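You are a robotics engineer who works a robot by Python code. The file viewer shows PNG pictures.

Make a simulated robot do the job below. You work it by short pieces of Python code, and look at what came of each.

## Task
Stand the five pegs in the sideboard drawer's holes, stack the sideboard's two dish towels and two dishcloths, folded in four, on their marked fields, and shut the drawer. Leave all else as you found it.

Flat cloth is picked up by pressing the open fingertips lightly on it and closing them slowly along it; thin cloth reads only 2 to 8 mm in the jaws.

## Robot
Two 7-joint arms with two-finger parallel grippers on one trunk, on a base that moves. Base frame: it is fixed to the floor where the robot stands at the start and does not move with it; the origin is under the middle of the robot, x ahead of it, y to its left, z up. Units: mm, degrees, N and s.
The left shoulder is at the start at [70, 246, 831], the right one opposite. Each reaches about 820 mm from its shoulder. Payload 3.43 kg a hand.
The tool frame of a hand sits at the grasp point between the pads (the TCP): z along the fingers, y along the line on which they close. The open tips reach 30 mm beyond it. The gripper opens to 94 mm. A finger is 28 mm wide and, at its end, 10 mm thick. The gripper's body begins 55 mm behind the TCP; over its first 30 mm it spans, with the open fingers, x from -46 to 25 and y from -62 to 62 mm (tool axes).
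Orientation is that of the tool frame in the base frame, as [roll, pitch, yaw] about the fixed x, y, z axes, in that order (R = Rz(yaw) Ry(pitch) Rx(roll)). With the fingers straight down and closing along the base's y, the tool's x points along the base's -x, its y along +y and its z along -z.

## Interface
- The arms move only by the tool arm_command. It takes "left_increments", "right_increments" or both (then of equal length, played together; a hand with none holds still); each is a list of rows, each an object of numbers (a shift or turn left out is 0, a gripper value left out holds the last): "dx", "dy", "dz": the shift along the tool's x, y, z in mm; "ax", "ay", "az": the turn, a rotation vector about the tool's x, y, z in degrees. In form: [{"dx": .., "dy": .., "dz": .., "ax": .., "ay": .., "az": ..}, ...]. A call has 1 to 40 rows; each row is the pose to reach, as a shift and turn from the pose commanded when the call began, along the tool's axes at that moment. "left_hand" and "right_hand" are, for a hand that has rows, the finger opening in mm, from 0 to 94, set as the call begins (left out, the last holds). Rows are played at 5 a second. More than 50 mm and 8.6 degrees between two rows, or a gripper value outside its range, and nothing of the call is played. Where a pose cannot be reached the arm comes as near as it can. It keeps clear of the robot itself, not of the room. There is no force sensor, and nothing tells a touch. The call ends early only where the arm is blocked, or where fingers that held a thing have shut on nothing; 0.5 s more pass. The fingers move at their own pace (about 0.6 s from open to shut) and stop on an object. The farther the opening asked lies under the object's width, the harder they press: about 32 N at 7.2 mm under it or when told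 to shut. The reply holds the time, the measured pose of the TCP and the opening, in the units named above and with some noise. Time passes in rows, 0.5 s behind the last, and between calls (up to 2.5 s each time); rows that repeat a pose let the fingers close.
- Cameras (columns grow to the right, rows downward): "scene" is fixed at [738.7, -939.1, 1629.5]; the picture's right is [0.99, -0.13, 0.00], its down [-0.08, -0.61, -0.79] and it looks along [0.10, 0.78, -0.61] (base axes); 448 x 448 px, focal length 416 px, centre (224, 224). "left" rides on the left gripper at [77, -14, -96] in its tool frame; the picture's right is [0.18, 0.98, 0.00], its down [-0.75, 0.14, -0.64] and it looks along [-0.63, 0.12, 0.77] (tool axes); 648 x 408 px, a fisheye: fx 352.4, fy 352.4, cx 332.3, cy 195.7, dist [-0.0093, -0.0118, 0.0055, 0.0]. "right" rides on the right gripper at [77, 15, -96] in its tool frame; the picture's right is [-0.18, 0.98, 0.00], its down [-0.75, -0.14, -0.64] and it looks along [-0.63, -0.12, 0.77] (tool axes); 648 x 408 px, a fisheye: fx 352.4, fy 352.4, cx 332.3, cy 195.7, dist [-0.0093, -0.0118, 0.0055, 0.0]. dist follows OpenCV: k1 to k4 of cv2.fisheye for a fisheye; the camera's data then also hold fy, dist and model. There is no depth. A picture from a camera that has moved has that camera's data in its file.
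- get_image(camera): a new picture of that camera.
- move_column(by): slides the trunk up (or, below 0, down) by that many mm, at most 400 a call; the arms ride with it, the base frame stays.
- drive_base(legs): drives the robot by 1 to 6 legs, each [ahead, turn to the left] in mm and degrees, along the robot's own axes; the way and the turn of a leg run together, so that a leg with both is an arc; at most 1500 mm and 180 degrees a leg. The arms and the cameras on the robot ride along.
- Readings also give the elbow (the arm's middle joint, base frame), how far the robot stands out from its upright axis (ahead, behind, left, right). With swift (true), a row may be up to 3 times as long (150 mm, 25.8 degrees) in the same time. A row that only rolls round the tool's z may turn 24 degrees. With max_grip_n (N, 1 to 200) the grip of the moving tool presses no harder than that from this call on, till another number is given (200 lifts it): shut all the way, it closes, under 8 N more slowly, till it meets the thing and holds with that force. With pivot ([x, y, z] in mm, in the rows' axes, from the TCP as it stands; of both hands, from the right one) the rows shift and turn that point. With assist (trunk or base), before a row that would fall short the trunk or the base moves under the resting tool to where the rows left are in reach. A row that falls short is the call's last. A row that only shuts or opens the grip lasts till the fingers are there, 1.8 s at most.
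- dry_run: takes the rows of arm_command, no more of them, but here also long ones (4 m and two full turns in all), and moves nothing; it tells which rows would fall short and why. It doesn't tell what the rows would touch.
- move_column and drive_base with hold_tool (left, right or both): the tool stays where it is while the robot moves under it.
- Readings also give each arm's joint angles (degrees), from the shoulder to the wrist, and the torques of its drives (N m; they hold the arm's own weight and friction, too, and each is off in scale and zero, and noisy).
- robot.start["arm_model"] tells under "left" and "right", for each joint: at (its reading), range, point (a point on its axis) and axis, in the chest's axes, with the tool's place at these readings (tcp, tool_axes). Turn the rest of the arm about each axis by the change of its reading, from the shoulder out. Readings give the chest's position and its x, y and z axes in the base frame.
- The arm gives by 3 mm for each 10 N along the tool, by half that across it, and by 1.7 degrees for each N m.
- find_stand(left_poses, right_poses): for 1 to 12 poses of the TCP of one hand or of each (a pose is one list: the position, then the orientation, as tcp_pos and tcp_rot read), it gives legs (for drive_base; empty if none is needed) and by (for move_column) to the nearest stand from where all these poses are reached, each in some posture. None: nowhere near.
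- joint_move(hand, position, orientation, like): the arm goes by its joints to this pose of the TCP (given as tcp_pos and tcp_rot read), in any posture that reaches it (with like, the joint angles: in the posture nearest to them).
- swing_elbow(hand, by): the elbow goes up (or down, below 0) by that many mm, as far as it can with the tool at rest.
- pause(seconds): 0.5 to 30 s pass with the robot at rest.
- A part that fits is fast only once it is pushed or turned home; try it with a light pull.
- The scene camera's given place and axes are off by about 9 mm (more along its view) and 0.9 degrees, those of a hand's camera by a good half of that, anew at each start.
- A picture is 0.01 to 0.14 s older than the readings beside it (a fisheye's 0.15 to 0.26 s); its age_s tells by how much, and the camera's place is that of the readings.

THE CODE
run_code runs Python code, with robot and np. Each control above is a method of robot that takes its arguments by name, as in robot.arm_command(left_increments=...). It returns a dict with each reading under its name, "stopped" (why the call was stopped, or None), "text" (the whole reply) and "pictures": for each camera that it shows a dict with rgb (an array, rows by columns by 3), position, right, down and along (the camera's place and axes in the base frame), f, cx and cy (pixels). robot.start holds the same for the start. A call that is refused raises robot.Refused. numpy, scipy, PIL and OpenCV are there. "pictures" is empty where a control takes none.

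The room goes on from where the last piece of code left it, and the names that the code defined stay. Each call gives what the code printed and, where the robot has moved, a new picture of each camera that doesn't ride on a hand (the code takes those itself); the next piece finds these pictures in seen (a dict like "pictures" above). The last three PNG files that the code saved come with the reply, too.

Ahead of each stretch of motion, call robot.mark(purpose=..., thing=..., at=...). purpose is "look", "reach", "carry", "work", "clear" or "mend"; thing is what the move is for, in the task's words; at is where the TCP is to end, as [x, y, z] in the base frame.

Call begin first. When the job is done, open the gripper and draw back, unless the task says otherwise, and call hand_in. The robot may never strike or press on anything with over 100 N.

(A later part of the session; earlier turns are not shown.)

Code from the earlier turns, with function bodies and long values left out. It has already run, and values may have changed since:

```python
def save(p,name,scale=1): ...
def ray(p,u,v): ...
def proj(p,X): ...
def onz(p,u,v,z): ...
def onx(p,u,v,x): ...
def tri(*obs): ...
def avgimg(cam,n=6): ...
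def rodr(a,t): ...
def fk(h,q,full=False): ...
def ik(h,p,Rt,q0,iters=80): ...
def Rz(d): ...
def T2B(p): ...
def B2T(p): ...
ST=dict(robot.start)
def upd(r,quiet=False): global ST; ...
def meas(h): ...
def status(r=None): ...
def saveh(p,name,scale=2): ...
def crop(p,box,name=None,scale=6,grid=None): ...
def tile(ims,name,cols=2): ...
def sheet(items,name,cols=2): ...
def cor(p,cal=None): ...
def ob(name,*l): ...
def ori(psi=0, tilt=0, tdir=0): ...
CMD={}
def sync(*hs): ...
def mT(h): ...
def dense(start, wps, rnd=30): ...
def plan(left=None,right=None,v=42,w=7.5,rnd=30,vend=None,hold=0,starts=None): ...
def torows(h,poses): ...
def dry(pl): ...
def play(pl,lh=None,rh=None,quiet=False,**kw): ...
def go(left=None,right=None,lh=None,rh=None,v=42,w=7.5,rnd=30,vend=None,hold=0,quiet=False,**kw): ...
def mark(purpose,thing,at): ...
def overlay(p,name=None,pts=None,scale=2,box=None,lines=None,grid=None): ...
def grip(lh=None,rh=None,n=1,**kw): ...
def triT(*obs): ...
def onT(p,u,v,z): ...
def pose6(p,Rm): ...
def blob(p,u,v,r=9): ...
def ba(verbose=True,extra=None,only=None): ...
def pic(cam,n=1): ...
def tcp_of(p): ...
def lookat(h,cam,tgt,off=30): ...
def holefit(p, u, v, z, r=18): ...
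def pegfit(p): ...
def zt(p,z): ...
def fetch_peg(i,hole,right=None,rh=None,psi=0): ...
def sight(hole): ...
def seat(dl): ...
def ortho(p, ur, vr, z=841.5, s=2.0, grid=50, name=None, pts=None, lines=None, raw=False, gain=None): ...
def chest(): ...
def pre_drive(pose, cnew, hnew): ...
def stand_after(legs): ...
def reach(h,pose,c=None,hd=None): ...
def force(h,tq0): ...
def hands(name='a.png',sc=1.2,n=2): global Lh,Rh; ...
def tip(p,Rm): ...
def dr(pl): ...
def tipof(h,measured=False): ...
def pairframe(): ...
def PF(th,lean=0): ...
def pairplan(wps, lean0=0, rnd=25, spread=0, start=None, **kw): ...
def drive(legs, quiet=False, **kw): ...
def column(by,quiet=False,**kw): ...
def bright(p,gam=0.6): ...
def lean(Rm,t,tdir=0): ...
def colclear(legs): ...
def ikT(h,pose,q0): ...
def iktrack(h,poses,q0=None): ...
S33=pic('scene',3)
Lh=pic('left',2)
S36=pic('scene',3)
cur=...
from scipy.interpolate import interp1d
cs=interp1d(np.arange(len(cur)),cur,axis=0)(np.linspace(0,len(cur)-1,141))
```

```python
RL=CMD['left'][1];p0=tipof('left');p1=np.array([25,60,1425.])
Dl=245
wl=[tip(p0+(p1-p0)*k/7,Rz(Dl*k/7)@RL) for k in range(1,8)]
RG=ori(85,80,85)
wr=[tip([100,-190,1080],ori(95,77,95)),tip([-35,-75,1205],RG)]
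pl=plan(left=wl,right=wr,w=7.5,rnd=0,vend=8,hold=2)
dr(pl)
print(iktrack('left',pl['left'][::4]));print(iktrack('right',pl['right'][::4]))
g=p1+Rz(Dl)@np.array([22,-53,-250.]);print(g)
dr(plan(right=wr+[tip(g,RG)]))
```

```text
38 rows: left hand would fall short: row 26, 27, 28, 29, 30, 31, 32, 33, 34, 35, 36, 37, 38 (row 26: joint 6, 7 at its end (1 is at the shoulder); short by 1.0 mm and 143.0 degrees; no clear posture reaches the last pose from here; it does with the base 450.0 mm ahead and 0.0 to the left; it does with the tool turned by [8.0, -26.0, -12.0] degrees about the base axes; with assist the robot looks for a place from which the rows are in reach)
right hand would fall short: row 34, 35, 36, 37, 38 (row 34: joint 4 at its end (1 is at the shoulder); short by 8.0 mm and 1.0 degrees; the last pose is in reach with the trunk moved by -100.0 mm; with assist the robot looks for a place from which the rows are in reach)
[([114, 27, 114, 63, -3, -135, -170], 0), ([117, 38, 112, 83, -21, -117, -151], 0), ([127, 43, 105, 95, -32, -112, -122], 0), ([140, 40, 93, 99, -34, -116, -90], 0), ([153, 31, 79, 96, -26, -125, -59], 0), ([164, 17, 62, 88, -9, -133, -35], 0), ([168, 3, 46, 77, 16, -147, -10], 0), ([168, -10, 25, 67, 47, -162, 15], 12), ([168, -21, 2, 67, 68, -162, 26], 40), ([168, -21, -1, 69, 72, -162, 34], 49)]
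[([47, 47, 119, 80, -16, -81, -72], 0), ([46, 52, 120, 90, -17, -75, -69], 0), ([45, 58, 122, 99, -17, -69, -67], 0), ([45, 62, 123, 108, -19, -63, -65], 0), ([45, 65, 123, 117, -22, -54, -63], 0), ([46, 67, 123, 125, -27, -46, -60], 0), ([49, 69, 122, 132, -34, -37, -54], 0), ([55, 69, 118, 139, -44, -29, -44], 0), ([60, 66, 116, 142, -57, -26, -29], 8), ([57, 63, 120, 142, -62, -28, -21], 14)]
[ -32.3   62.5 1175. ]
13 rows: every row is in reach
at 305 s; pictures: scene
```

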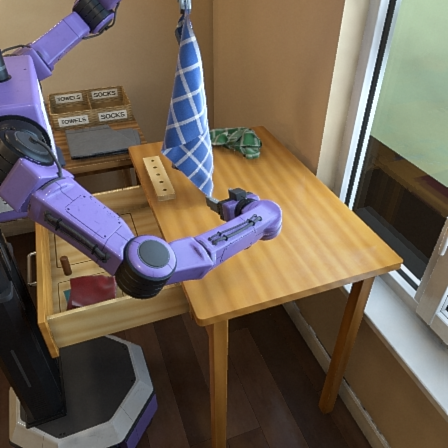

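```python
def trial(Dl,p1,hd,tl=75,back=70,zoff=-250):
    p1=np.array(p1,float)
    wl=[tip(p0+(p1-p0)*k/6,Rz(Dl*k/6)@RL) for k in range(1,7)]
    RG=ori(hd,tl,hd);g=p1+Rz(Dl)@np.array([22,-53,zoff]);pre=g-back*RG[:,2]+[0,0,15]
    wr=[tip([70,-170,1080],ori(75,75,75)),tip(pre,RG)]
    pl=plan(left=wl,right=wr,w=7.5,rnd=0,vend=8,hold=2)
    print('---',Dl,p1,hd,g.round(),reach('left',wl[-1]),reach('right',wr[-1]))
    ok=dr(pl);print(iktrack('left',pl['left'][::3])[-1],iktrack('right',pl['right'][::3])[-1]);return pl
for Dl,p1,hd in[(160,(140,0,1410),20),(170,(140,20,1410),28),(180,(140,40,1410),35),(170,(120,-20,1410),30)]:
    trial(Dl,p1,hd)
```

```text
--- 160 [ 140.    0. 1410.] 20 [ 137.   57. 1160.] (563, [442.0, -8.0, 337.0]) (358, [241.0, 69.0, -3.0])
26 rows: every row is in reach
([154, 0, 54, 63, -5, -137, -31], 0) ([44, -3, 112, 122, -162, -117, 90], 0)
--- 170 [ 140.   20. 1410.] 28 [ 128.   76. 1160.] (572, [462.0, 2.0, 337.0]) (346, [247.0, 51.0, -3.0])
28 rows: every row is in reach
([154, -3, 47, 59, 3, -142, -24], 0) ([41, -1, 114, 124, -162, -107, 80], 0)
--- 180 [ 140.   40. 1410.] 35 [ 118.   93. 1160.] (581, [484.0, 15.0, 337.0]) (340, [255.0, 39.0, -3.0])
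29 rows: every row is in reach
([154, -6, 39, 55, 13, -147, -17], 0) ([45, 3, 114, 126, -157, -100, 78], 0)
--- 170 [ 120.  -20. 1410.] 30 [ 108.   36. 1160.] (576, [441.0, -38.0, 337.0]) (296, [230.0, 3.0, -3.0])
28 rows: right hand would fall short: row 17, 18, 19 (row 17: joint 4 at its end (1 is at the shoulder); short by 7.0 mm and 2.0 degrees; another posture of the arm reaches the last pose; with assist the robot looks for a place from which the rows are in reach)
([156, -8, 46, 58, 10, -143, -21], 0) ([42, 8, 114, 135, -156, -109, 83], 0)
at 305 s; pictures: scene
```

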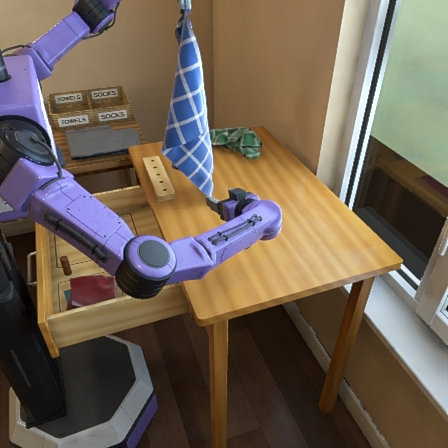

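```python
def chain(Dl,p1,hd,tl=75):
    p1=np.array(p1,float)
    wl=[tip(p0+(p1-p0)*k/6,Rz(Dl*k/6)@RL) for k in range(1,7)]
    RG=ori(hd,tl,hd);g=p1+Rz(Dl)@np.array([22,-53,-250]);pre=g-75*RG[:,2]+[0,0,15]
    wr=[tip([70,-150,1080],ori(80,75,80)),tip(pre,RG)]
    pl=plan(left=wl,right=wr,w=7.5,rnd=0,vend=8,hold=2)
    L2=[wl[-1],tip([100,30,1400],ori(-45,15,45)),tip([0,-30,1370],ori(0,10,0)),tip([290,-30,1090],ori(0,10,0)),tip([45,-30,855],ori(0,5,0))]
    R2=[tip(g,RG),tip([40,-40,1220],ori(60,50,50)),tip([0,-290,1370],ori(90,25,20)),tip([290,-290,1090],ori(90,10,0)),tip([55,-290,855],ori(90,50,0))]
    pl2=plan(left=L2,right=R2,starts={'left':wl[-1],'right':wr[-1]})
    full={h:pl[h]+pl2[h] for h in pl}
    print('---',Dl,p1,hd,g.round(),reach('left',wl[-1]),reach('right',wr[-1]))
    dr(full)
    for h in full: print(h,iktrack(h,full[h][::2])[::3])
    return pl
chain(190,(150,60,1410),45);chain(180,(150,40,1410),38);
```

```text
--- 190 [ 150.   60. 1410.] 45 [ 119.  108. 1160.] (598, [516.0, 33.0, 337.0]) (335, [283.0, 13.0, -2.0])
66 rows: left hand would fall short: row 16, 17, 18, 19, 20, 21, 22, 23, 24, 25, 26, 27, 28, 29, 30, 31, 32, 33, 34, 35, 36, 37, 38, 39, 40 (row 16: joint 6, 7 at its end (1 is at the shoulder); short by 3.0 mm and 160.0 degrees; another posture of the arm reaches the last pose; with assist the robot looks for a place from which the rows are in reach)
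left [([114, 27, 114, 63, -4, -136, -170], 0), ([120, 40, 109, 86, -30, -113, -140], 0), ([135, 37, 93, 93, -40, -115, -94], 0), ([150, 21, 70, 82, -27, -127, -52], 0), ([152, -4, 39, 54, 10, -147, -18], 0), ([150, -10, 28, 46, 27, -156, -9], 0), ([163, -4, 28, 63, 23, -130, 6], 0), ([167, 17, 50, 86, 8, -118, 58], 0), ([159, 22, 55, 97, -8, -98, 82], 0), ([126, 9, 49, 70, -28, -81, 65], 0), ([121, 10, 39, 95, -48, -53, 75], 0)]
right [([46, 48, 119, 81, -17, -80, -72], 0), ([41, 63, 121, 112, -29, -47, -67], 0), ([60, 66, 102, 131, -70, -16, -31], 0), ([51, 45, 115, 136, -138, -44, 48], 0), ([52, 18, 115, 129, -147, -78, 70], 0), ([53, 11, 113, 123, -150, -82, 72], 0), ([62, 17, 121, 127, -116, -96, 66], 0), ([88, 38, 136, 130, -47, -125, 60], 0), ([97, 51, 130, 116, -19, -152, 41], 0), ([65, 24, 145, 85, -62, -159, 15], 0), ([22, 41, 144, 123, -122, -108, -8], 0)]
--- 180 [ 150.   40. 1410.] 38 [ 128.   93. 1160.] (589, [494.0, 15.0, 337.0]) (335, [269.0, 24.0, -2.0])
66 rows: left hand would fall short: row 20, 21, 22, 23, 24, 25, 26, 27, 28, 29, 30, 31, 32, 33, 34, 35, 36, 37, 38, 39, 40 (row 20: joint 6, 7 at its end (1 is at the shoulder); short by 3.0 mm and 153.0 degrees; another posture of the arm reaches the last pose; with assist the robot looks for a place from which the rows are in reach)
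left [([114, 27, 114, 63, -4, -136, -170], 0), ([119, 39, 109, 85, -30, -113, -140], 0), ([135, 36, 93, 92, -40, -114, -95], 0), ([149, 20, 71, 81, -28, -126, -53], 0), ([152, -4, 43, 55, 6, -145, -21], 0), ([152, -7, 39, 51, 13, -148, -17], 0), ([164, -1, 32, 65, 19, -128, 7], 0), ([167, 17, 50, 86, 8, -118, 57], 0), ([159, 22, 55, 97, -8, -98, 82], 0), ([126, 10, 49, 71, -28, -81, 66], 0), ([121, 10, 39, 95, -48, -53, 75], 0)]
right [([46, 48, 119, 81, -17, -79, -72], 0), ([41, 63, 121, 113, -30, -47, -67], 0), ([67, 66, 96, 132, -87, -12, -15], 0), ([47, 40, 118, 137, -144, -54, 56], 0), ([49, 11, 115, 128, -152, -91, 76], 0), ([51, 6, 112, 116, -157, -85, 76], 0), ([58, 14, 125, 128, -115, -104, 66], 0), ([84, 35, 139, 130, -45, -132, 64], 0), ([95, 50, 132, 116, -16, -157, 45], 0), ([65, 24, 145, 85, -62, -159, 15], 0), ([22, 41, 144, 122, -122, -108, -8], 0)]
at 305 s; pictures: scene
```

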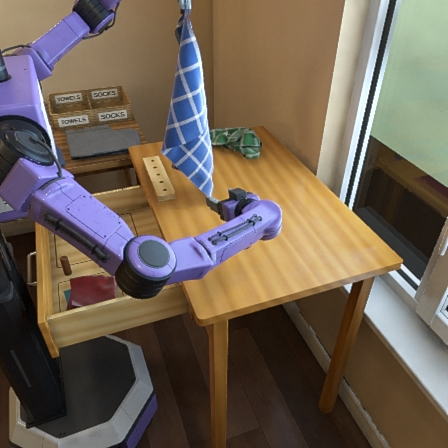

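```python
def chain(Dl,p1,hd,tl=75,show=True):
    p1=np.array(p1,float)
    wl=[tip(p0+(p1-p0)*k/6,Rz(Dl*k/6)@RL) for k in range(1,7)]
    RG=ori(hd,tl,hd);g=p1+Rz(Dl)@np.array([22,-53,-250]);pre=g-75*RG[:,2]+[0,0,15]
    wr=[tip([70,-150,1080],ori(80,75,80)),tip(pre,RG)]
    pl=plan(left=wl,right=wr,w=7.5,rnd=0,vend=8,hold=2)
    L2=[wl[-1],tip([130,30,1400],ori(-55,35,20)),tip([60,-30,1375],ori(0,40,-10)),tip([310,-30,1090],ori(0,25,-10)),tip([75,-30,855],ori(0,5,0))]
    R2=[tip(g,RG),tip([70,-80,1230],ori(60,70,30)),tip([60,-290,1375],ori(90,60,10)),tip([310,-290,1090],ori(90,35,0)),tip([85,-290,855],ori(90,50,0))]
    pl2=plan(left=L2,right=R2,starts={'left':wl[-1],'right':wr[-1]})
    full={h:pl[h]+pl2[h] for h in pl}
    print('---',Dl,p1,hd,g.round(),reach('left',wl[-1]),reach('right',wr[-1]))
    dr(full)
    if show:
        for h in full: print(h,iktrack(h,full[h][::2])[::3])
    return pl
chain(170,(150,20,1410),30);chain(175,(150,40,1410),35,show=False);
```

```text
--- 170 [ 150.   20. 1410.] 30 [ 138.   76. 1160.] (579, [472.0, 2.0, 337.0]) (342, [257.0, 40.0, -2.0])
66 rows: left hand would fall short: row 20, 21, 22, 23, 24, 25, 26, 27, 28, 29, 30, 31, 32, 33, 34, 35, 36, 37, 38, 39, 40 (row 20: joint 6, 7 at its end (1 is at the shoulder); short by 3.0 mm and 160.0 degrees; another posture of the arm reaches the last pose; with assist the robot looks for a place from which the rows are in reach)
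right hand would fall short: row 25, 26, 27, 28 (row 25: joint 4 at its end (1 is at the shoulder); short by 25.0 mm and 4.0 degrees; another posture of the arm reaches the last pose; with assist the robot looks for a place from which the rows are in reach)
left [([114, 27, 114, 63, -4, -136, -170], 0), ([119, 38, 109, 85, -30, -113, -141], 0), ([134, 35, 93, 92, -40, -113, -96], 0), ([149, 19, 72, 80, -28, -125, -54], 0), ([152, -3, 48, 57, 1, -141, -26], 0), ([153, -2, 47, 58, 1, -139, -22], 0), ([166, 11, 46, 82, -13, -105, 2], 0), ([168, 27, 56, 100, -26, -93, 49], 0), ([166, 33, 59, 114, -39, -76, 88], 0), ([132, 20, 51, 90, -54, -61, 75], 0), ([118, 14, 43, 95, -61, -52, 80], 0)]
right [([46, 48, 119, 82, -17, -79, -72], 0), ([42, 65, 120, 117, -32, -41, -65], 0), ([55, 63, 108, 135, -125, -20, 25], 0), ([44, 32, 118, 137, -150, -70, 65], 0), ([44, 3, 115, 126, -158, -103, 80], 0), ([50, 4, 113, 114, -160, -91, 78], 0), ([51, 18, 121, 135, -139, -107, 63], 0), ([67, 29, 142, 142, -84, -138, 57], 14), ([84, 57, 145, 137, -64, -129, 22], 0), ([60, 41, 137, 110, -98, -114, -5], 0), ([34, 50, 128, 121, -133, -90, -3], 0)]
--- 175 [ 150.   40. 1410.] 35 [ 133.   95. 1160.] (580, [483.0, 18.0, 337.0]) (344, [265.0, 38.0, -2.0])
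66 rows: left hand would fall short: row 20, 21, 22, 23, 24, 25, 26, 27, 28, 29, 30, 31, 32, 33, 34, 35, 36, 37, 38, 39, 40 (row 20: joint 6, 7 at its end (1 is at the shoulder); short by 2.0 mm and 157.0 degrees; another posture of the arm reaches the last pose; with assist the robot looks for a place from which the rows are in reach)
right hand would fall short: row 25, 26, 27, 28 (row 25: joint 4 at its end (1 is at the shoulder); short by 29.0 mm and 5.0 degrees; another posture of the arm reaches the last pose; with assist the robot looks for a place from which the rows are in reach)
at 305 s; pictures: scene
```

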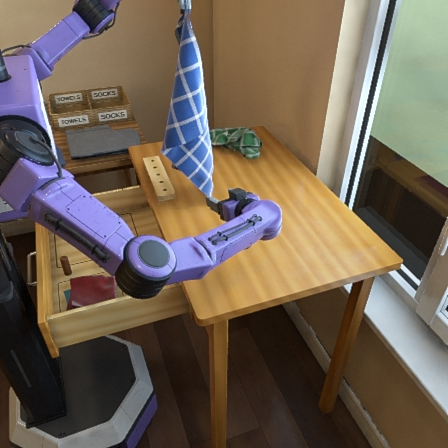

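```python
if '_torows0' not in globals(): _torows0=torows
def torows(h,poses):
    rows=_torows0(h,poses);prev=np.zeros(3)
    for r in rows:
        a=np.array([r['ax'],r['ay'],r['az']]);n=np.linalg.norm(a)
        if n>1e-6:
            b=a*(n-360)/n
            if np.linalg.norm(b-prev)<np.linalg.norm(a-prev): a=b
        r['ax'],r['ay'],r['az']=map(float,a);prev=a
    return rows
def chain(Dl,p1,hd,tl=75,show=True):
    p1=np.array(p1,float)
    wl=[tip(p0+(p1-p0)*k/6,Rz(Dl*k/6)@RL) for k in range(1,7)]
    RG=ori(hd,tl,hd);g=p1+Rz(Dl)@np.array([22,-53,-250]);pre=g-75*RG[:,2]+[0,0,15]
    wr=[tip([70,-150,1080],ori(80,75,80)),tip(pre,RG)]
    pl=plan(left=wl,right=wr,w=7.5,rnd=0,vend=8,hold=2)
    L2=[wl[-1],tip([130,30,1400],ori(-45,35,20)),tip([80,-30,1375],ori(0,40,-10)),tip([310,-30,1090],ori(0,25,-10)),tip([75,-30,855],ori(0,5,0))]
    R2=[tip(g,RG),tip([90,-80,1230],ori(60,65,40)),tip([80,-290,1375],ori(90,45,10)),tip([310,-290,1090],ori(90,35,0)),tip([85,-290,855],ori(90,50,0))]
    pl2=plan(left=L2,right=R2,starts={'left':wl[-1],'right':wr[-1]})
    full={h:pl[h]+pl2[h] for h in pl}
    print('---',Dl,p1,hd,g.round(),reach('left',wl[-1]),reach('right',wr[-1]))
    dr(full)
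    if show:
        for h in full: print(h,iktrack(h,full[h][::2])[::3])
    return pl
chain(180,(150,40,1410),40,show=False);chain(190,(150,60,1410),48,show=False);chain(200,(130,60,1410),58,show=False);
```

```text
--- 180 [ 150.   40. 1410.] 40 [ 128.   93. 1160.] (589, [494.0, 15.0, 337.0]) (333, [275.0, 16.0, -2.0])
66 rows: every row is in reach
--- 190 [ 150.   60. 1410.] 48 [ 119.  108. 1160.] (598, [516.0, 33.0, 337.0]) (334, [294.0, 2.0, -2.0])
66 rows: every row is in reach
--- 200 [ 130.   60. 1410.] 58 [  91.  102. 1160.] (599, [518.0, 34.0, 337.0]) (316, [304.0, -34.0, -2.0])
68 rows: every row is in reach
at 305 s; pictures: scene
```

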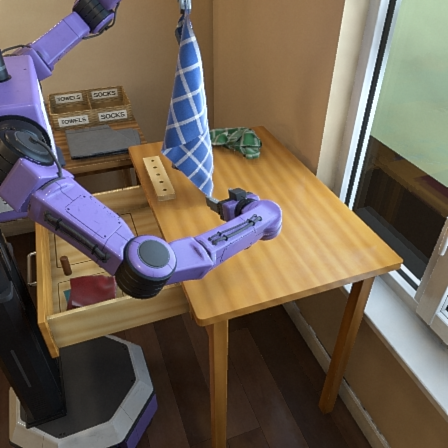

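```python
Dl=190;p1=np.array([150,60,1415.]);hd=46
wl=[tip(p0+(p1-p0)*k/6,Rz(Dl*k/6)@RL) for k in range(1,7)]
RG=ori(hd,75,hd);g=p1+Rz(Dl)@np.array([22,-53,-250]);pre=g-95*RG[:,2]+[0,0,10]
wr=[tip([70,-130,1085],ori(80,75,80)),tip(pre,RG)]
mark('reach','blue towel corner',g-30*RG[:,2])
pl=plan(left=wl,right=wr,w=7,rnd=30,vend=8,hold=2);print(g,pre)
if dr(pl):
    play(pl,rh=50)
```

```text
[ 119.1  108.4 1165. ] [  55.4   42.4 1199.6]
32 rows: every row is in reach
left T [ 150.1   42.7 1438.6] z [0.0, 0.57, -0.82] y [1.0, -0.0, 0.0] gap 2.6 q [150, -12, 26, 44, 28, -156, -10]
right T [  33.5   22.3 1206.1] z [0.67, 0.7, -0.26] y [-0.72, 0.69, -0.0] gap 49.9 q [53, 15, 114, 131, -146, -86, 75]
t 311.6 chest T [-365.1 -114.  1253.7] hd 1.71
rows 32 err {'left': array([ 0.1, -0.1, -1. ]), 'right': array([-1.8,  0.8, -1.3])} {'left': np.float64(0.18), 'right': np.float64(0.23)}
at 312 s; pictures: scene
```

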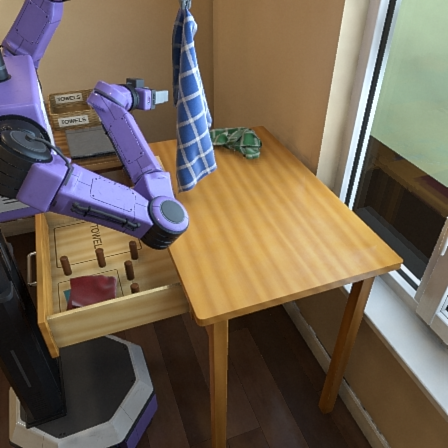

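```python
Rh=pic('right',2);Lh=pic('left',2);S37=pic('scene',3)
K4=p1+Rz(Dl)@np.array([41,-20,-282]);pts={'K4':K4,'g':g,'e':p1+Rz(Dl)@np.array([35,-37,-242])}
overlay(Rh,'a.png',pts,scale=3,box=(150,0,550,260),grid=20)
tile([overlay(S37,None,pts,scale=5,box=(130,0,250,190),grid=10),overlay(Lh,None,pts,scale=4.5,box=(220,20,440,230),grid=10)],'b.png')
```

```text
at 312 s; pictures: a.png, b.png
```

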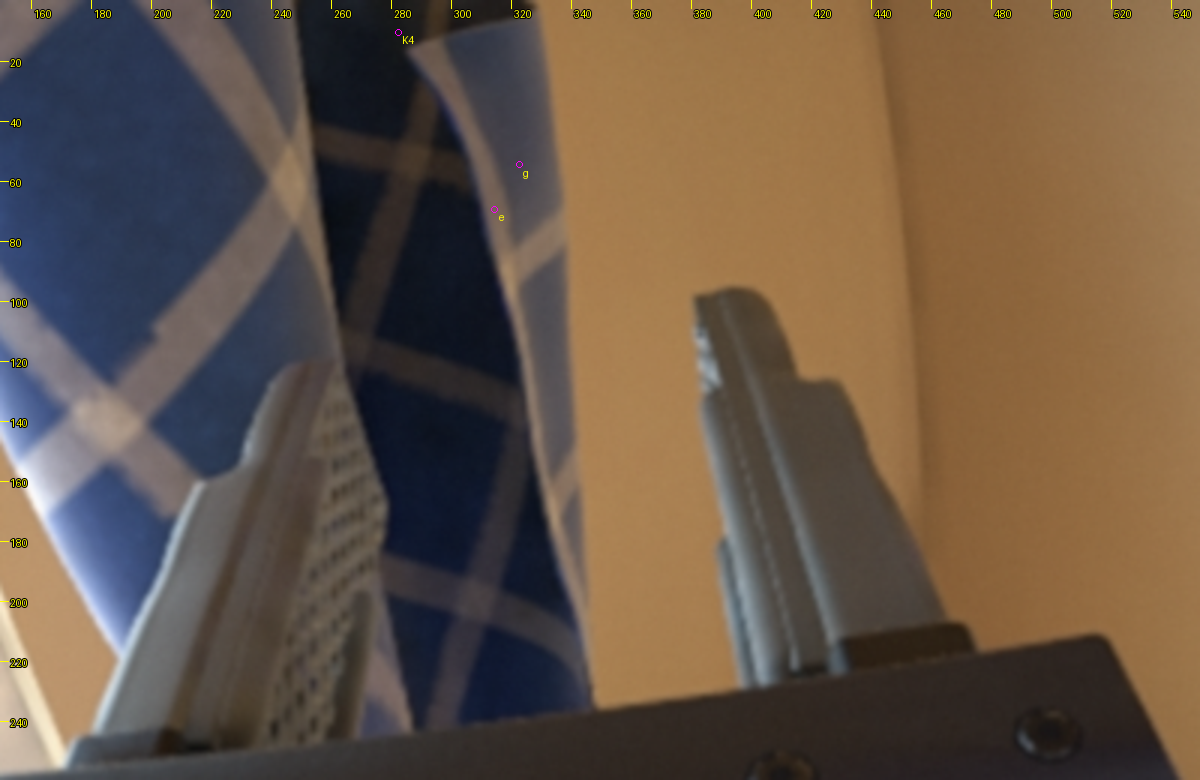

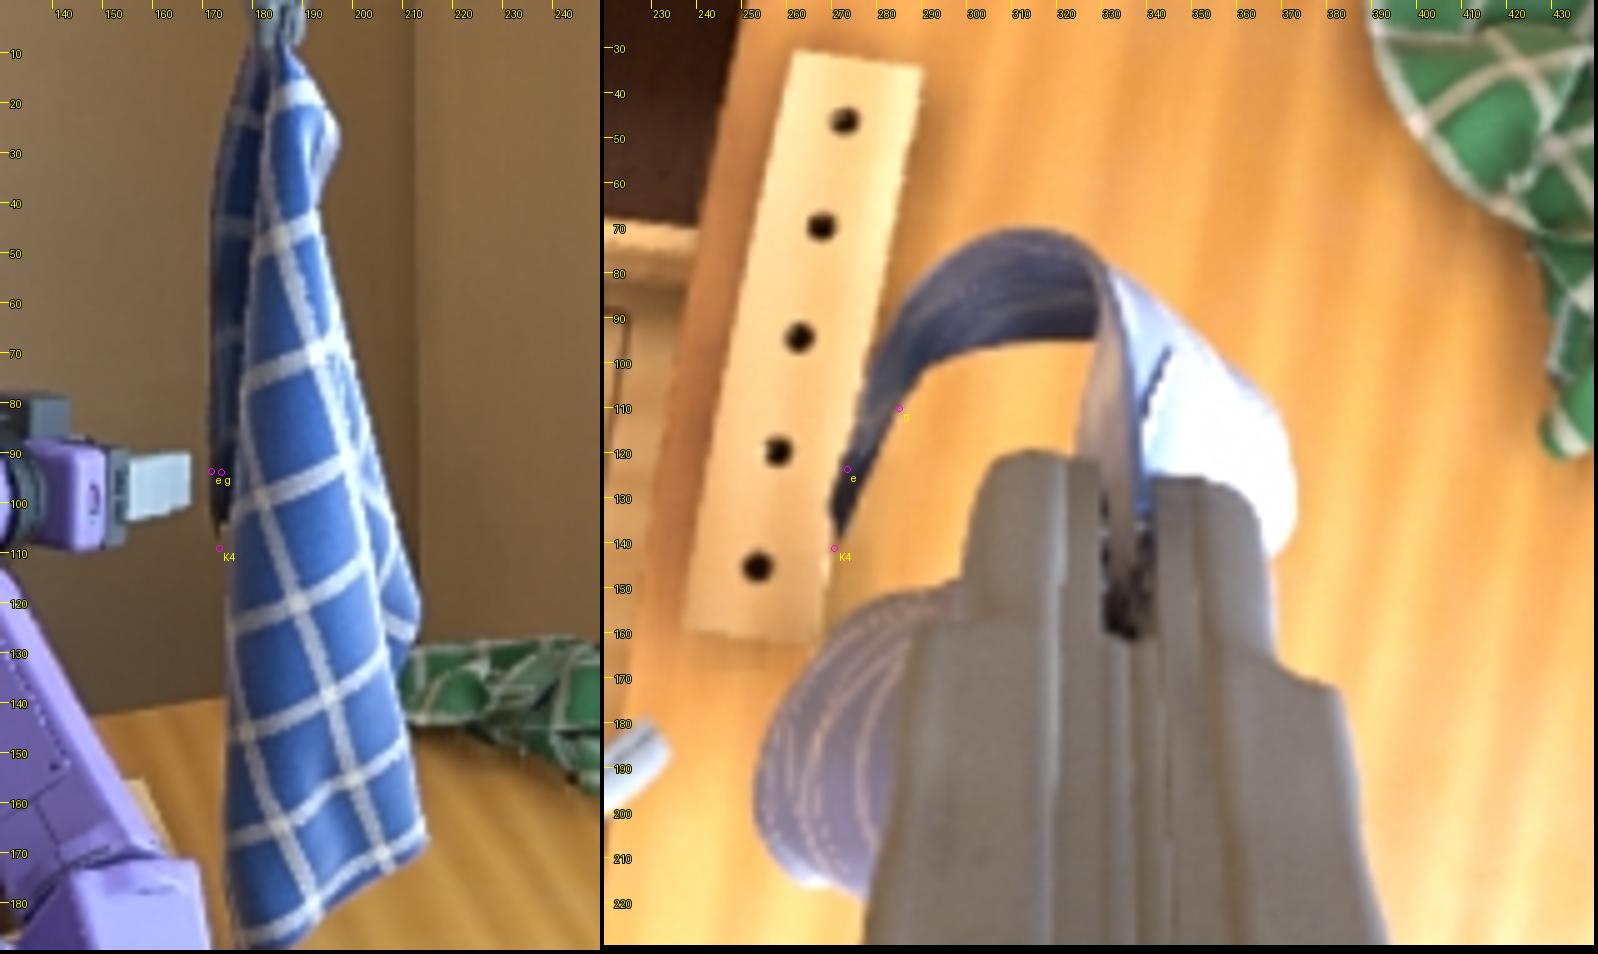

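```python
Rh=pic('right',2);Lh=pic('left',2);S37=pic('scene',2)
print('K4',triT((Rh,285,15),(Lh,272,139),(S37,173,107)),triT((Rh,285,15),(Lh,272,139)))
for r_ in[(298,37),(306,58),(317,90)]:
    res=[(triT((Lh,*c),(Rh,*r_)),c) for c in [(269.5,134),(270,130),(271.5,126),(273,122),(275,117),(276.5,112),(278,107),(280,102)]]
    print(r_,min(res,key=lambda x:x[0][1][0]))
tile([overlay(Rh,None,None,scale=4,box=(220,0,420,200),grid=10),overlay(Lh,None,None,scale=5,box=(240,50,400,210),grid=10)],'a.png')
```

```text
K4 (array([ 107.1,   75.6, 1137.2]), [1.4, 0.4, 1.6]) (array([ 107.6,   75.4, 1135.9]), [0.3, 0.3])
(298, 37) ((array([ 105. ,   79.8, 1150.9]), [0.4, 0.4]), (269.5, 134))
(306, 58) ((array([ 105.9,   83.5, 1164.7]), [0.4, 0.4]), (270, 130))
(317, 90) ((array([ 107.7,   87.2, 1186.1]), [0.7, 0.7]), (271.5, 126))
at 313 s; pictures: a.png
```

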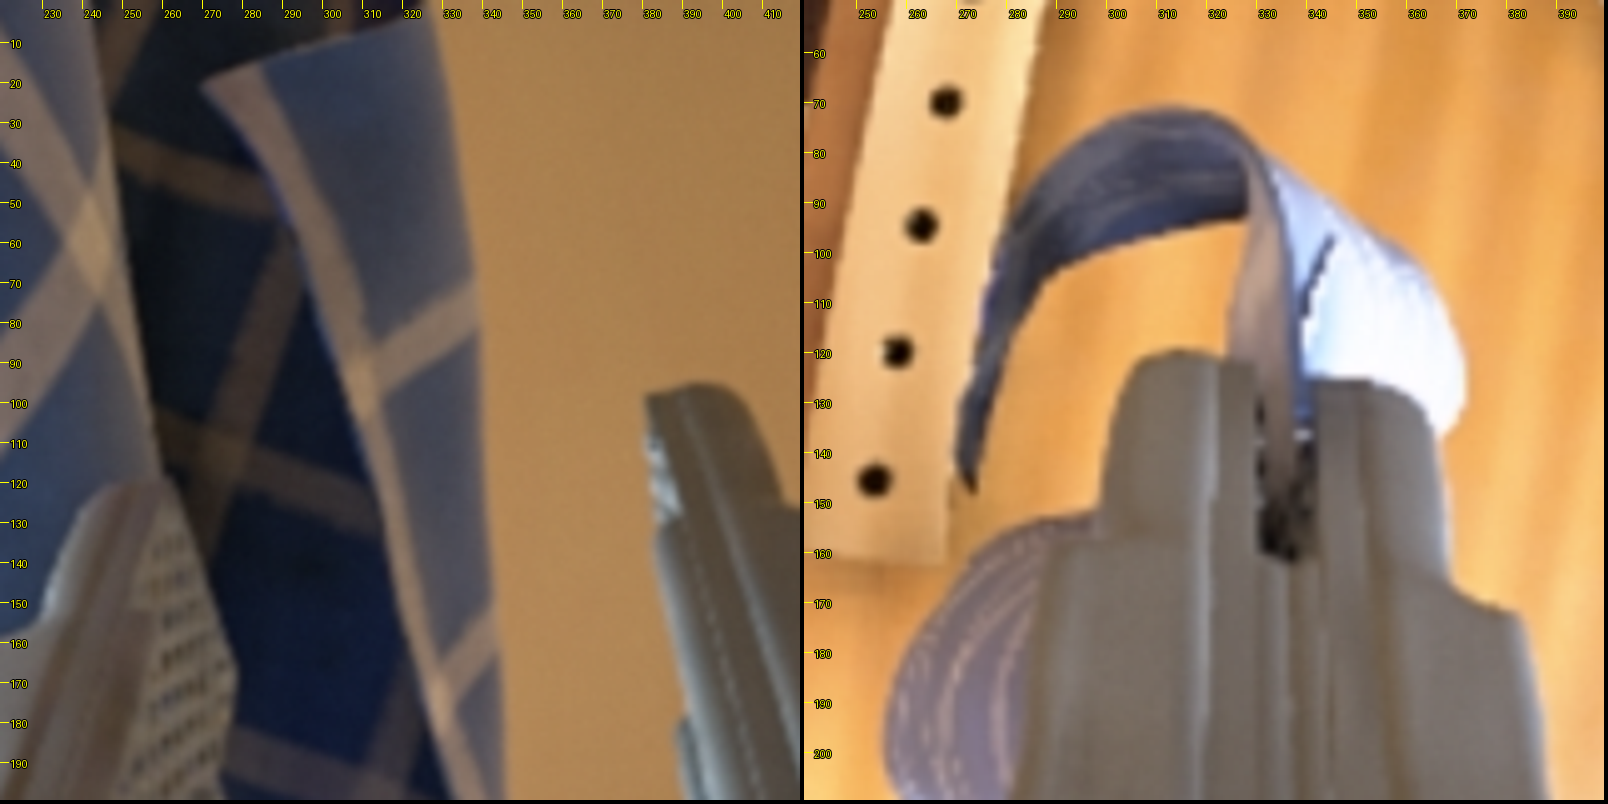

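```python
go(right=[tip([96.8,90.2,1186],RG),tip([119.7,114,1162],RG)],rh=44,v=22,rnd=15,vend=6)
Rh=pic('right',2);Lh=pic('left',2)
tile([overlay(Rh,None,None,scale=3,box=(180,0,480,260),grid=20),overlay(Lh,None,None,scale=4,box=(200,30,420,225),grid=20)],'a.png')
```

```text
left T [ 150.2   43.  1438.6] z [0.0, 0.57, -0.82] y [1.0, -0.0, 0.0] gap 2.6 q [150, -11, 26, 44, 28, -156, -10]
right T [  98.4   94.1 1168.1] z [0.67, 0.7, -0.26] y [-0.72, 0.69, -0.0] gap 44.0 q [57, 6, 109, 109, -155, -69, 71]
t 315.3 chest T [-364.9 -113.9 1253.7] hd 1.71
rows 7 err {'right': array([-1.2,  0.9, -1.7])} {'right': np.float64(0.23)}
at 315 s; pictures: scene, a.png
```

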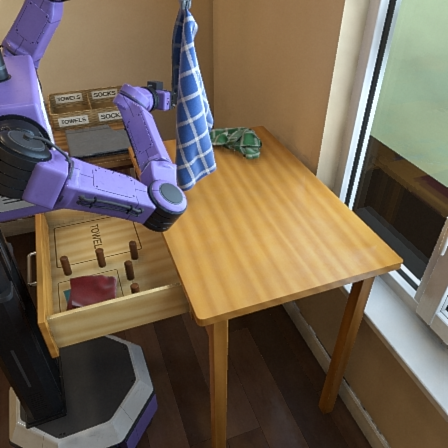

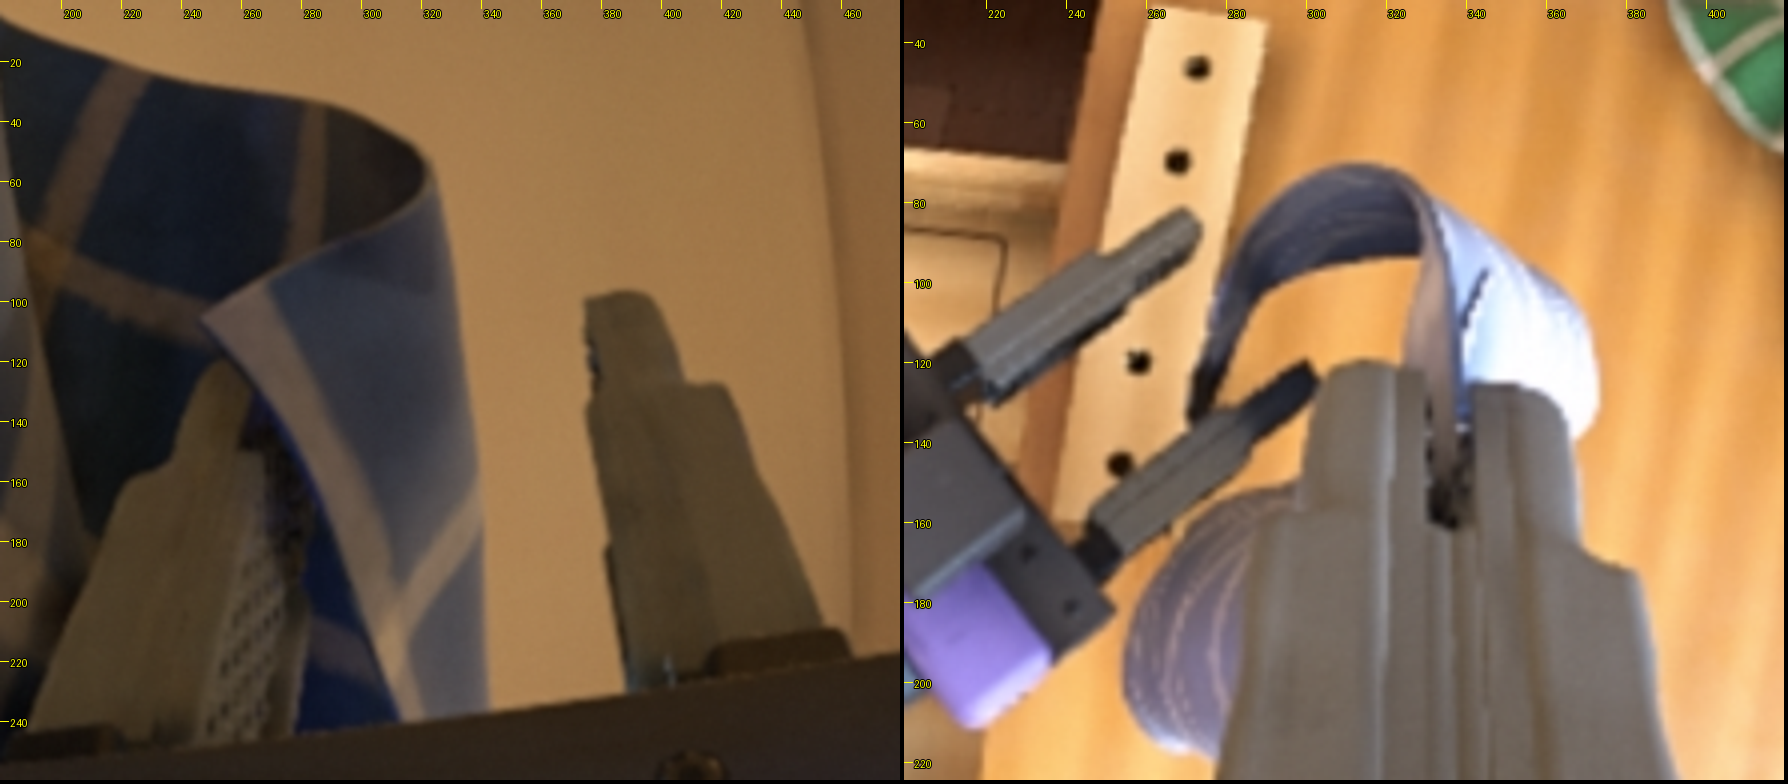

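```python
grip(rh=0,n=1,max_grip_n=25)
Rh=pic('right',2);Lh=pic('left',2)
tile([overlay(Rh,None,None,scale=3,box=(180,0,480,260),grid=20),overlay(Lh,None,None,scale=4,box=(200,30,420,225),grid=20)],'a.png')
```

```text
left T [ 150.4   42.6 1438.6] z [0.0, 0.57, -0.82] y [1.0, -0.0, 0.0] gap 2.6 q [150, -11, 26, 44, 28, -156, -10]
right T [  98.9   93.8 1168.4] z [0.67, 0.7, -0.26] y [-0.72, 0.69, -0.0] gap 6.4 q [57, 6, 109, 109, -155, -70, 71]
t 318.4 chest T [-364.8 -114.3 1253.7] hd 1.71
rows 1 err {'right': array([-0.6,  0.7, -1.4])} {'right': np.float64(0.2)}
at 318 s; pictures: scene, a.png
```

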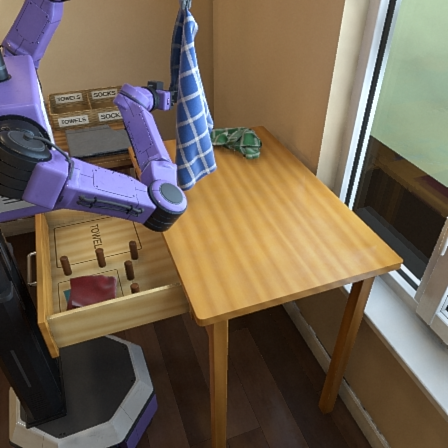

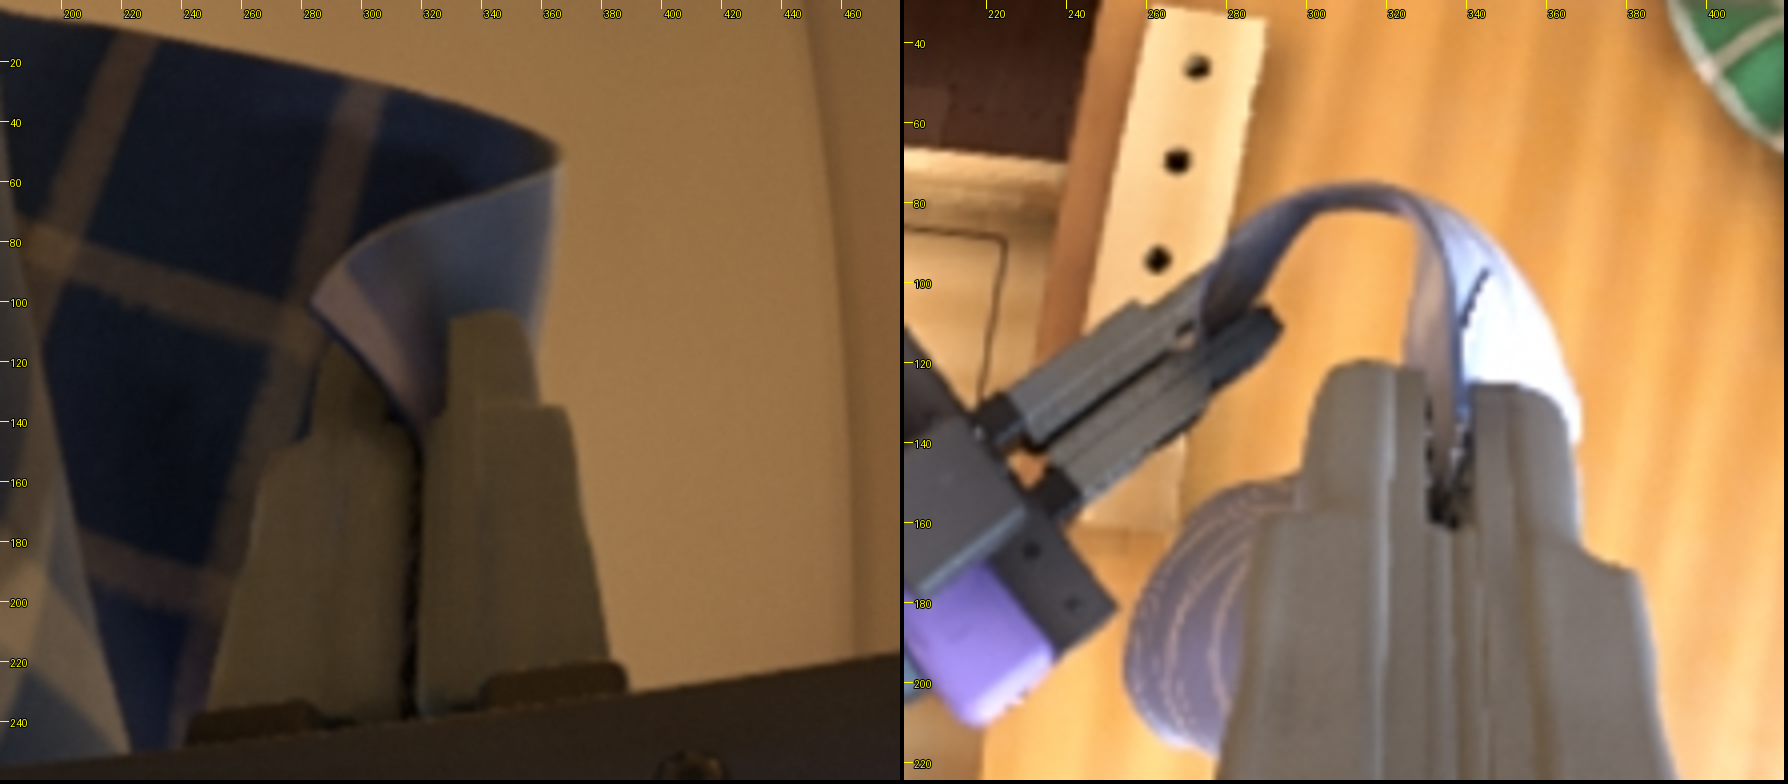

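```python
grip(rh=0,n=1,max_grip_n=200)
Rh=pic('right',2);Lh=pic('left',2)
tile([overlay(Rh,None,None,scale=5,box=(240,30,400,190),grid=20),overlay(Lh,None,None,scale=8,box=(220,60,320,160),grid=20)],'a.png')
```

```text
left T [ 150.6   42.4 1438.5] z [0.0, 0.57, -0.82] y [1.0, -0.0, 0.0] gap 2.6 q [150, -11, 26, 44, 28, -156, -10]
right T [  98.5   93.7 1168.1] z [0.67, 0.7, -0.26] y [-0.72, 0.69, 0.0] gap 6.4 q [57, 6, 109, 109, -155, -69, 71]
t 321.5 chest T [-364.7 -114.3 1253.7] hd 1.71
rows 1 err {'right': array([-1.1,  0.6, -1.7])} {'right': np.float64(0.14)}
at 322 s; pictures: scene, a.png
```

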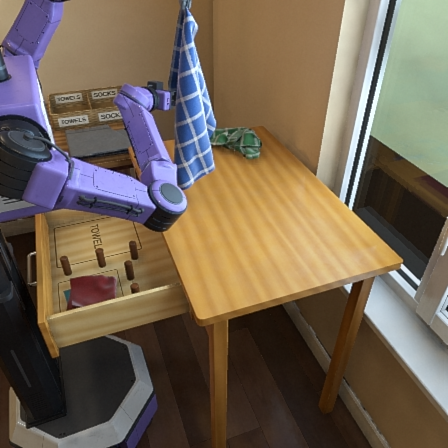

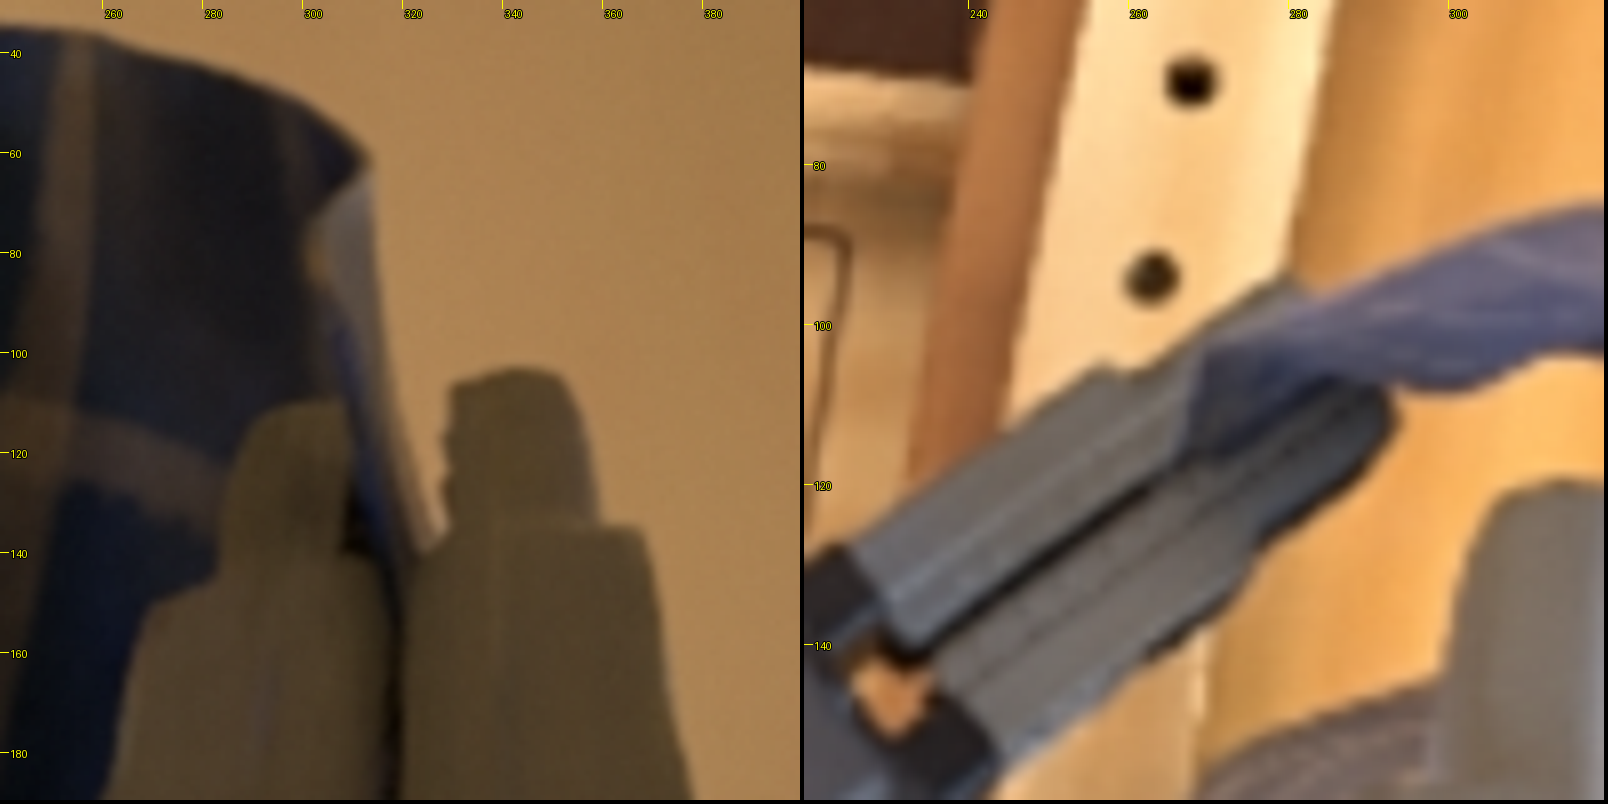

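```python
L2=[tip([165,35,1412],ori(-62,35,55)),tip([130,0,1402],ori(-30,35,15)),tip([40,-35,1385],ori(0,35,-10))]
R2=[tip([75,40,1195],ori(52,70,42)),tip([85,-165,1275],ori(72,55,28)),tip([45,-288,1385],ori(90,40,10))]
pl=plan(left=L2,right=R2,v=30,w=6,rnd=40,vend=8,hold=2)
print([round(np.linalg.norm((a[0]+30*a[1][:,2])-(b[0]+30*b[1][:,2]))) for a,b in zip(pl['left'],pl['right'])])
print(iktrack('right',pl['right'])[::3]);print(iktrack('left',pl['left'])[::3])
ok=dr(pl)
```

```text
[258, 253, 248, 244, 241, 237, 233, 227, 217, 208, 202, 199, 200, 204, 210, 211, 213, 217, 224, 233, 243, 249, 253, 253, 253]
[([57, 7, 109, 110, -153, -71, 71], 0), ([58, 10, 111, 118, -147, -81, 70], 0), ([59, 14, 113, 125, -139, -90, 69], 0), ([64, 22, 121, 134, -119, -103, 64], 0), ([70, 33, 131, 138, -96, -113, 56], 0), ([79, 43, 138, 137, -73, -121, 48], 0), ([95, 49, 137, 129, -46, -134, 43], 0), ([109, 53, 131, 122, -28, -145, 39], 0), ([110, 53, 130, 121, -26, -146, 38], 0)]
[([151, -11, 27, 45, 26, -153, -9], 0), ([156, -8, 31, 54, 11, -134, -7], 0), ([163, -6, 31, 65, 1, -116, 0], 0), ([168, -2, 33, 73, -3, -104, 11], 0), ([168, 10, 45, 83, -15, -99, 32], 0), ([168, 20, 53, 93, -24, -94, 53], 0), ([168, 28, 60, 102, -25, -93, 74], 0), ([168, 34, 65, 109, -26, -91, 90], 0), ([168, 34, 66, 110, -26, -90, 92], 0)]
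25 rows: every row is in reach
at 324 s; pictures: scene
```

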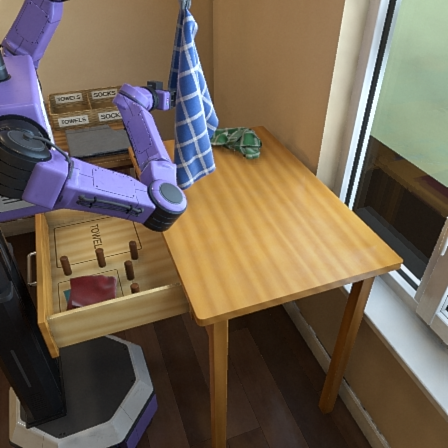

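```python
print({k:B2T(np.array(v)).round() for k,v in ST.items() if 'elbow' in k})
mark('work','blue towel',L2[-1][0])
play(pl)
print({k:B2T(np.array(v)).round() for k,v in ST.items() if 'elbow' in k})
hands('a.png',1.2,2)
```

```text
{'left_elbow': array([-138.,   69., 1485.]), 'right_elbow': array([ -39., -354., 1103.])}
left T [  23.5  -31.8 1408.1] z [0.56, -0.1, -0.82] y [0.03, 0.99, -0.1] gap 2.6 q [169, 34, 65, 110, -26, -90, 91]
right T [  23.8 -290.  1407.5] z [0.64, 0.11, -0.76] y [-0.77, 0.04, -0.64] gap 6.2 q [119, 56, 121, 122, -30, -136, 30]
t 329.4 chest T [-365.1 -114.1 1254.1] hd 1.71
rows 25 err {'left': array([ 0.5,  0.2, -1.5]), 'right': array([-2.2,  1.4, -0.5])} {'left': np.float64(0.3), 'right': np.float64(0.42)}
{'left_elbow': array([-244.,  275., 1502.]), 'right_elbow': array([-129., -580., 1355.])}
at 329 s; pictures: scene, a.png
```

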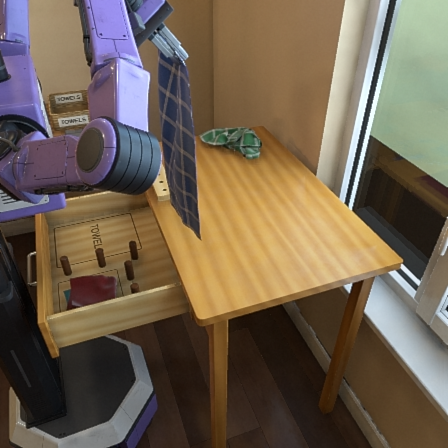

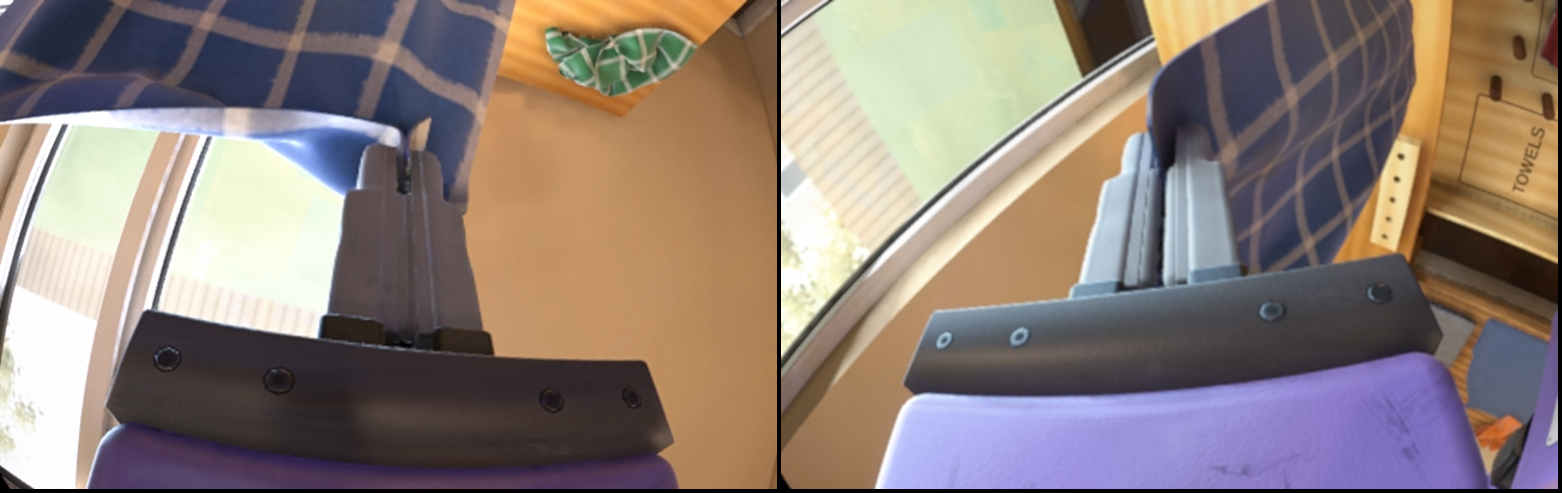

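```python
Rh=pic('right',2);Lh=pic('left',2);S38=pic('scene',3)
tile([overlay(S38,None,None,scale=4,box=(130,20,250,260),grid=20),overlay(Rh,None,None,scale=3.4,box=(280,0,580,260),grid=20)],'a.png')
overlay(bright(Lh) if 0 else Lh,'b.png',None,scale=2.5,box=(0,0,648,260),grid=20)
```

```text
at 332 s; pictures: a.png, b.png
```

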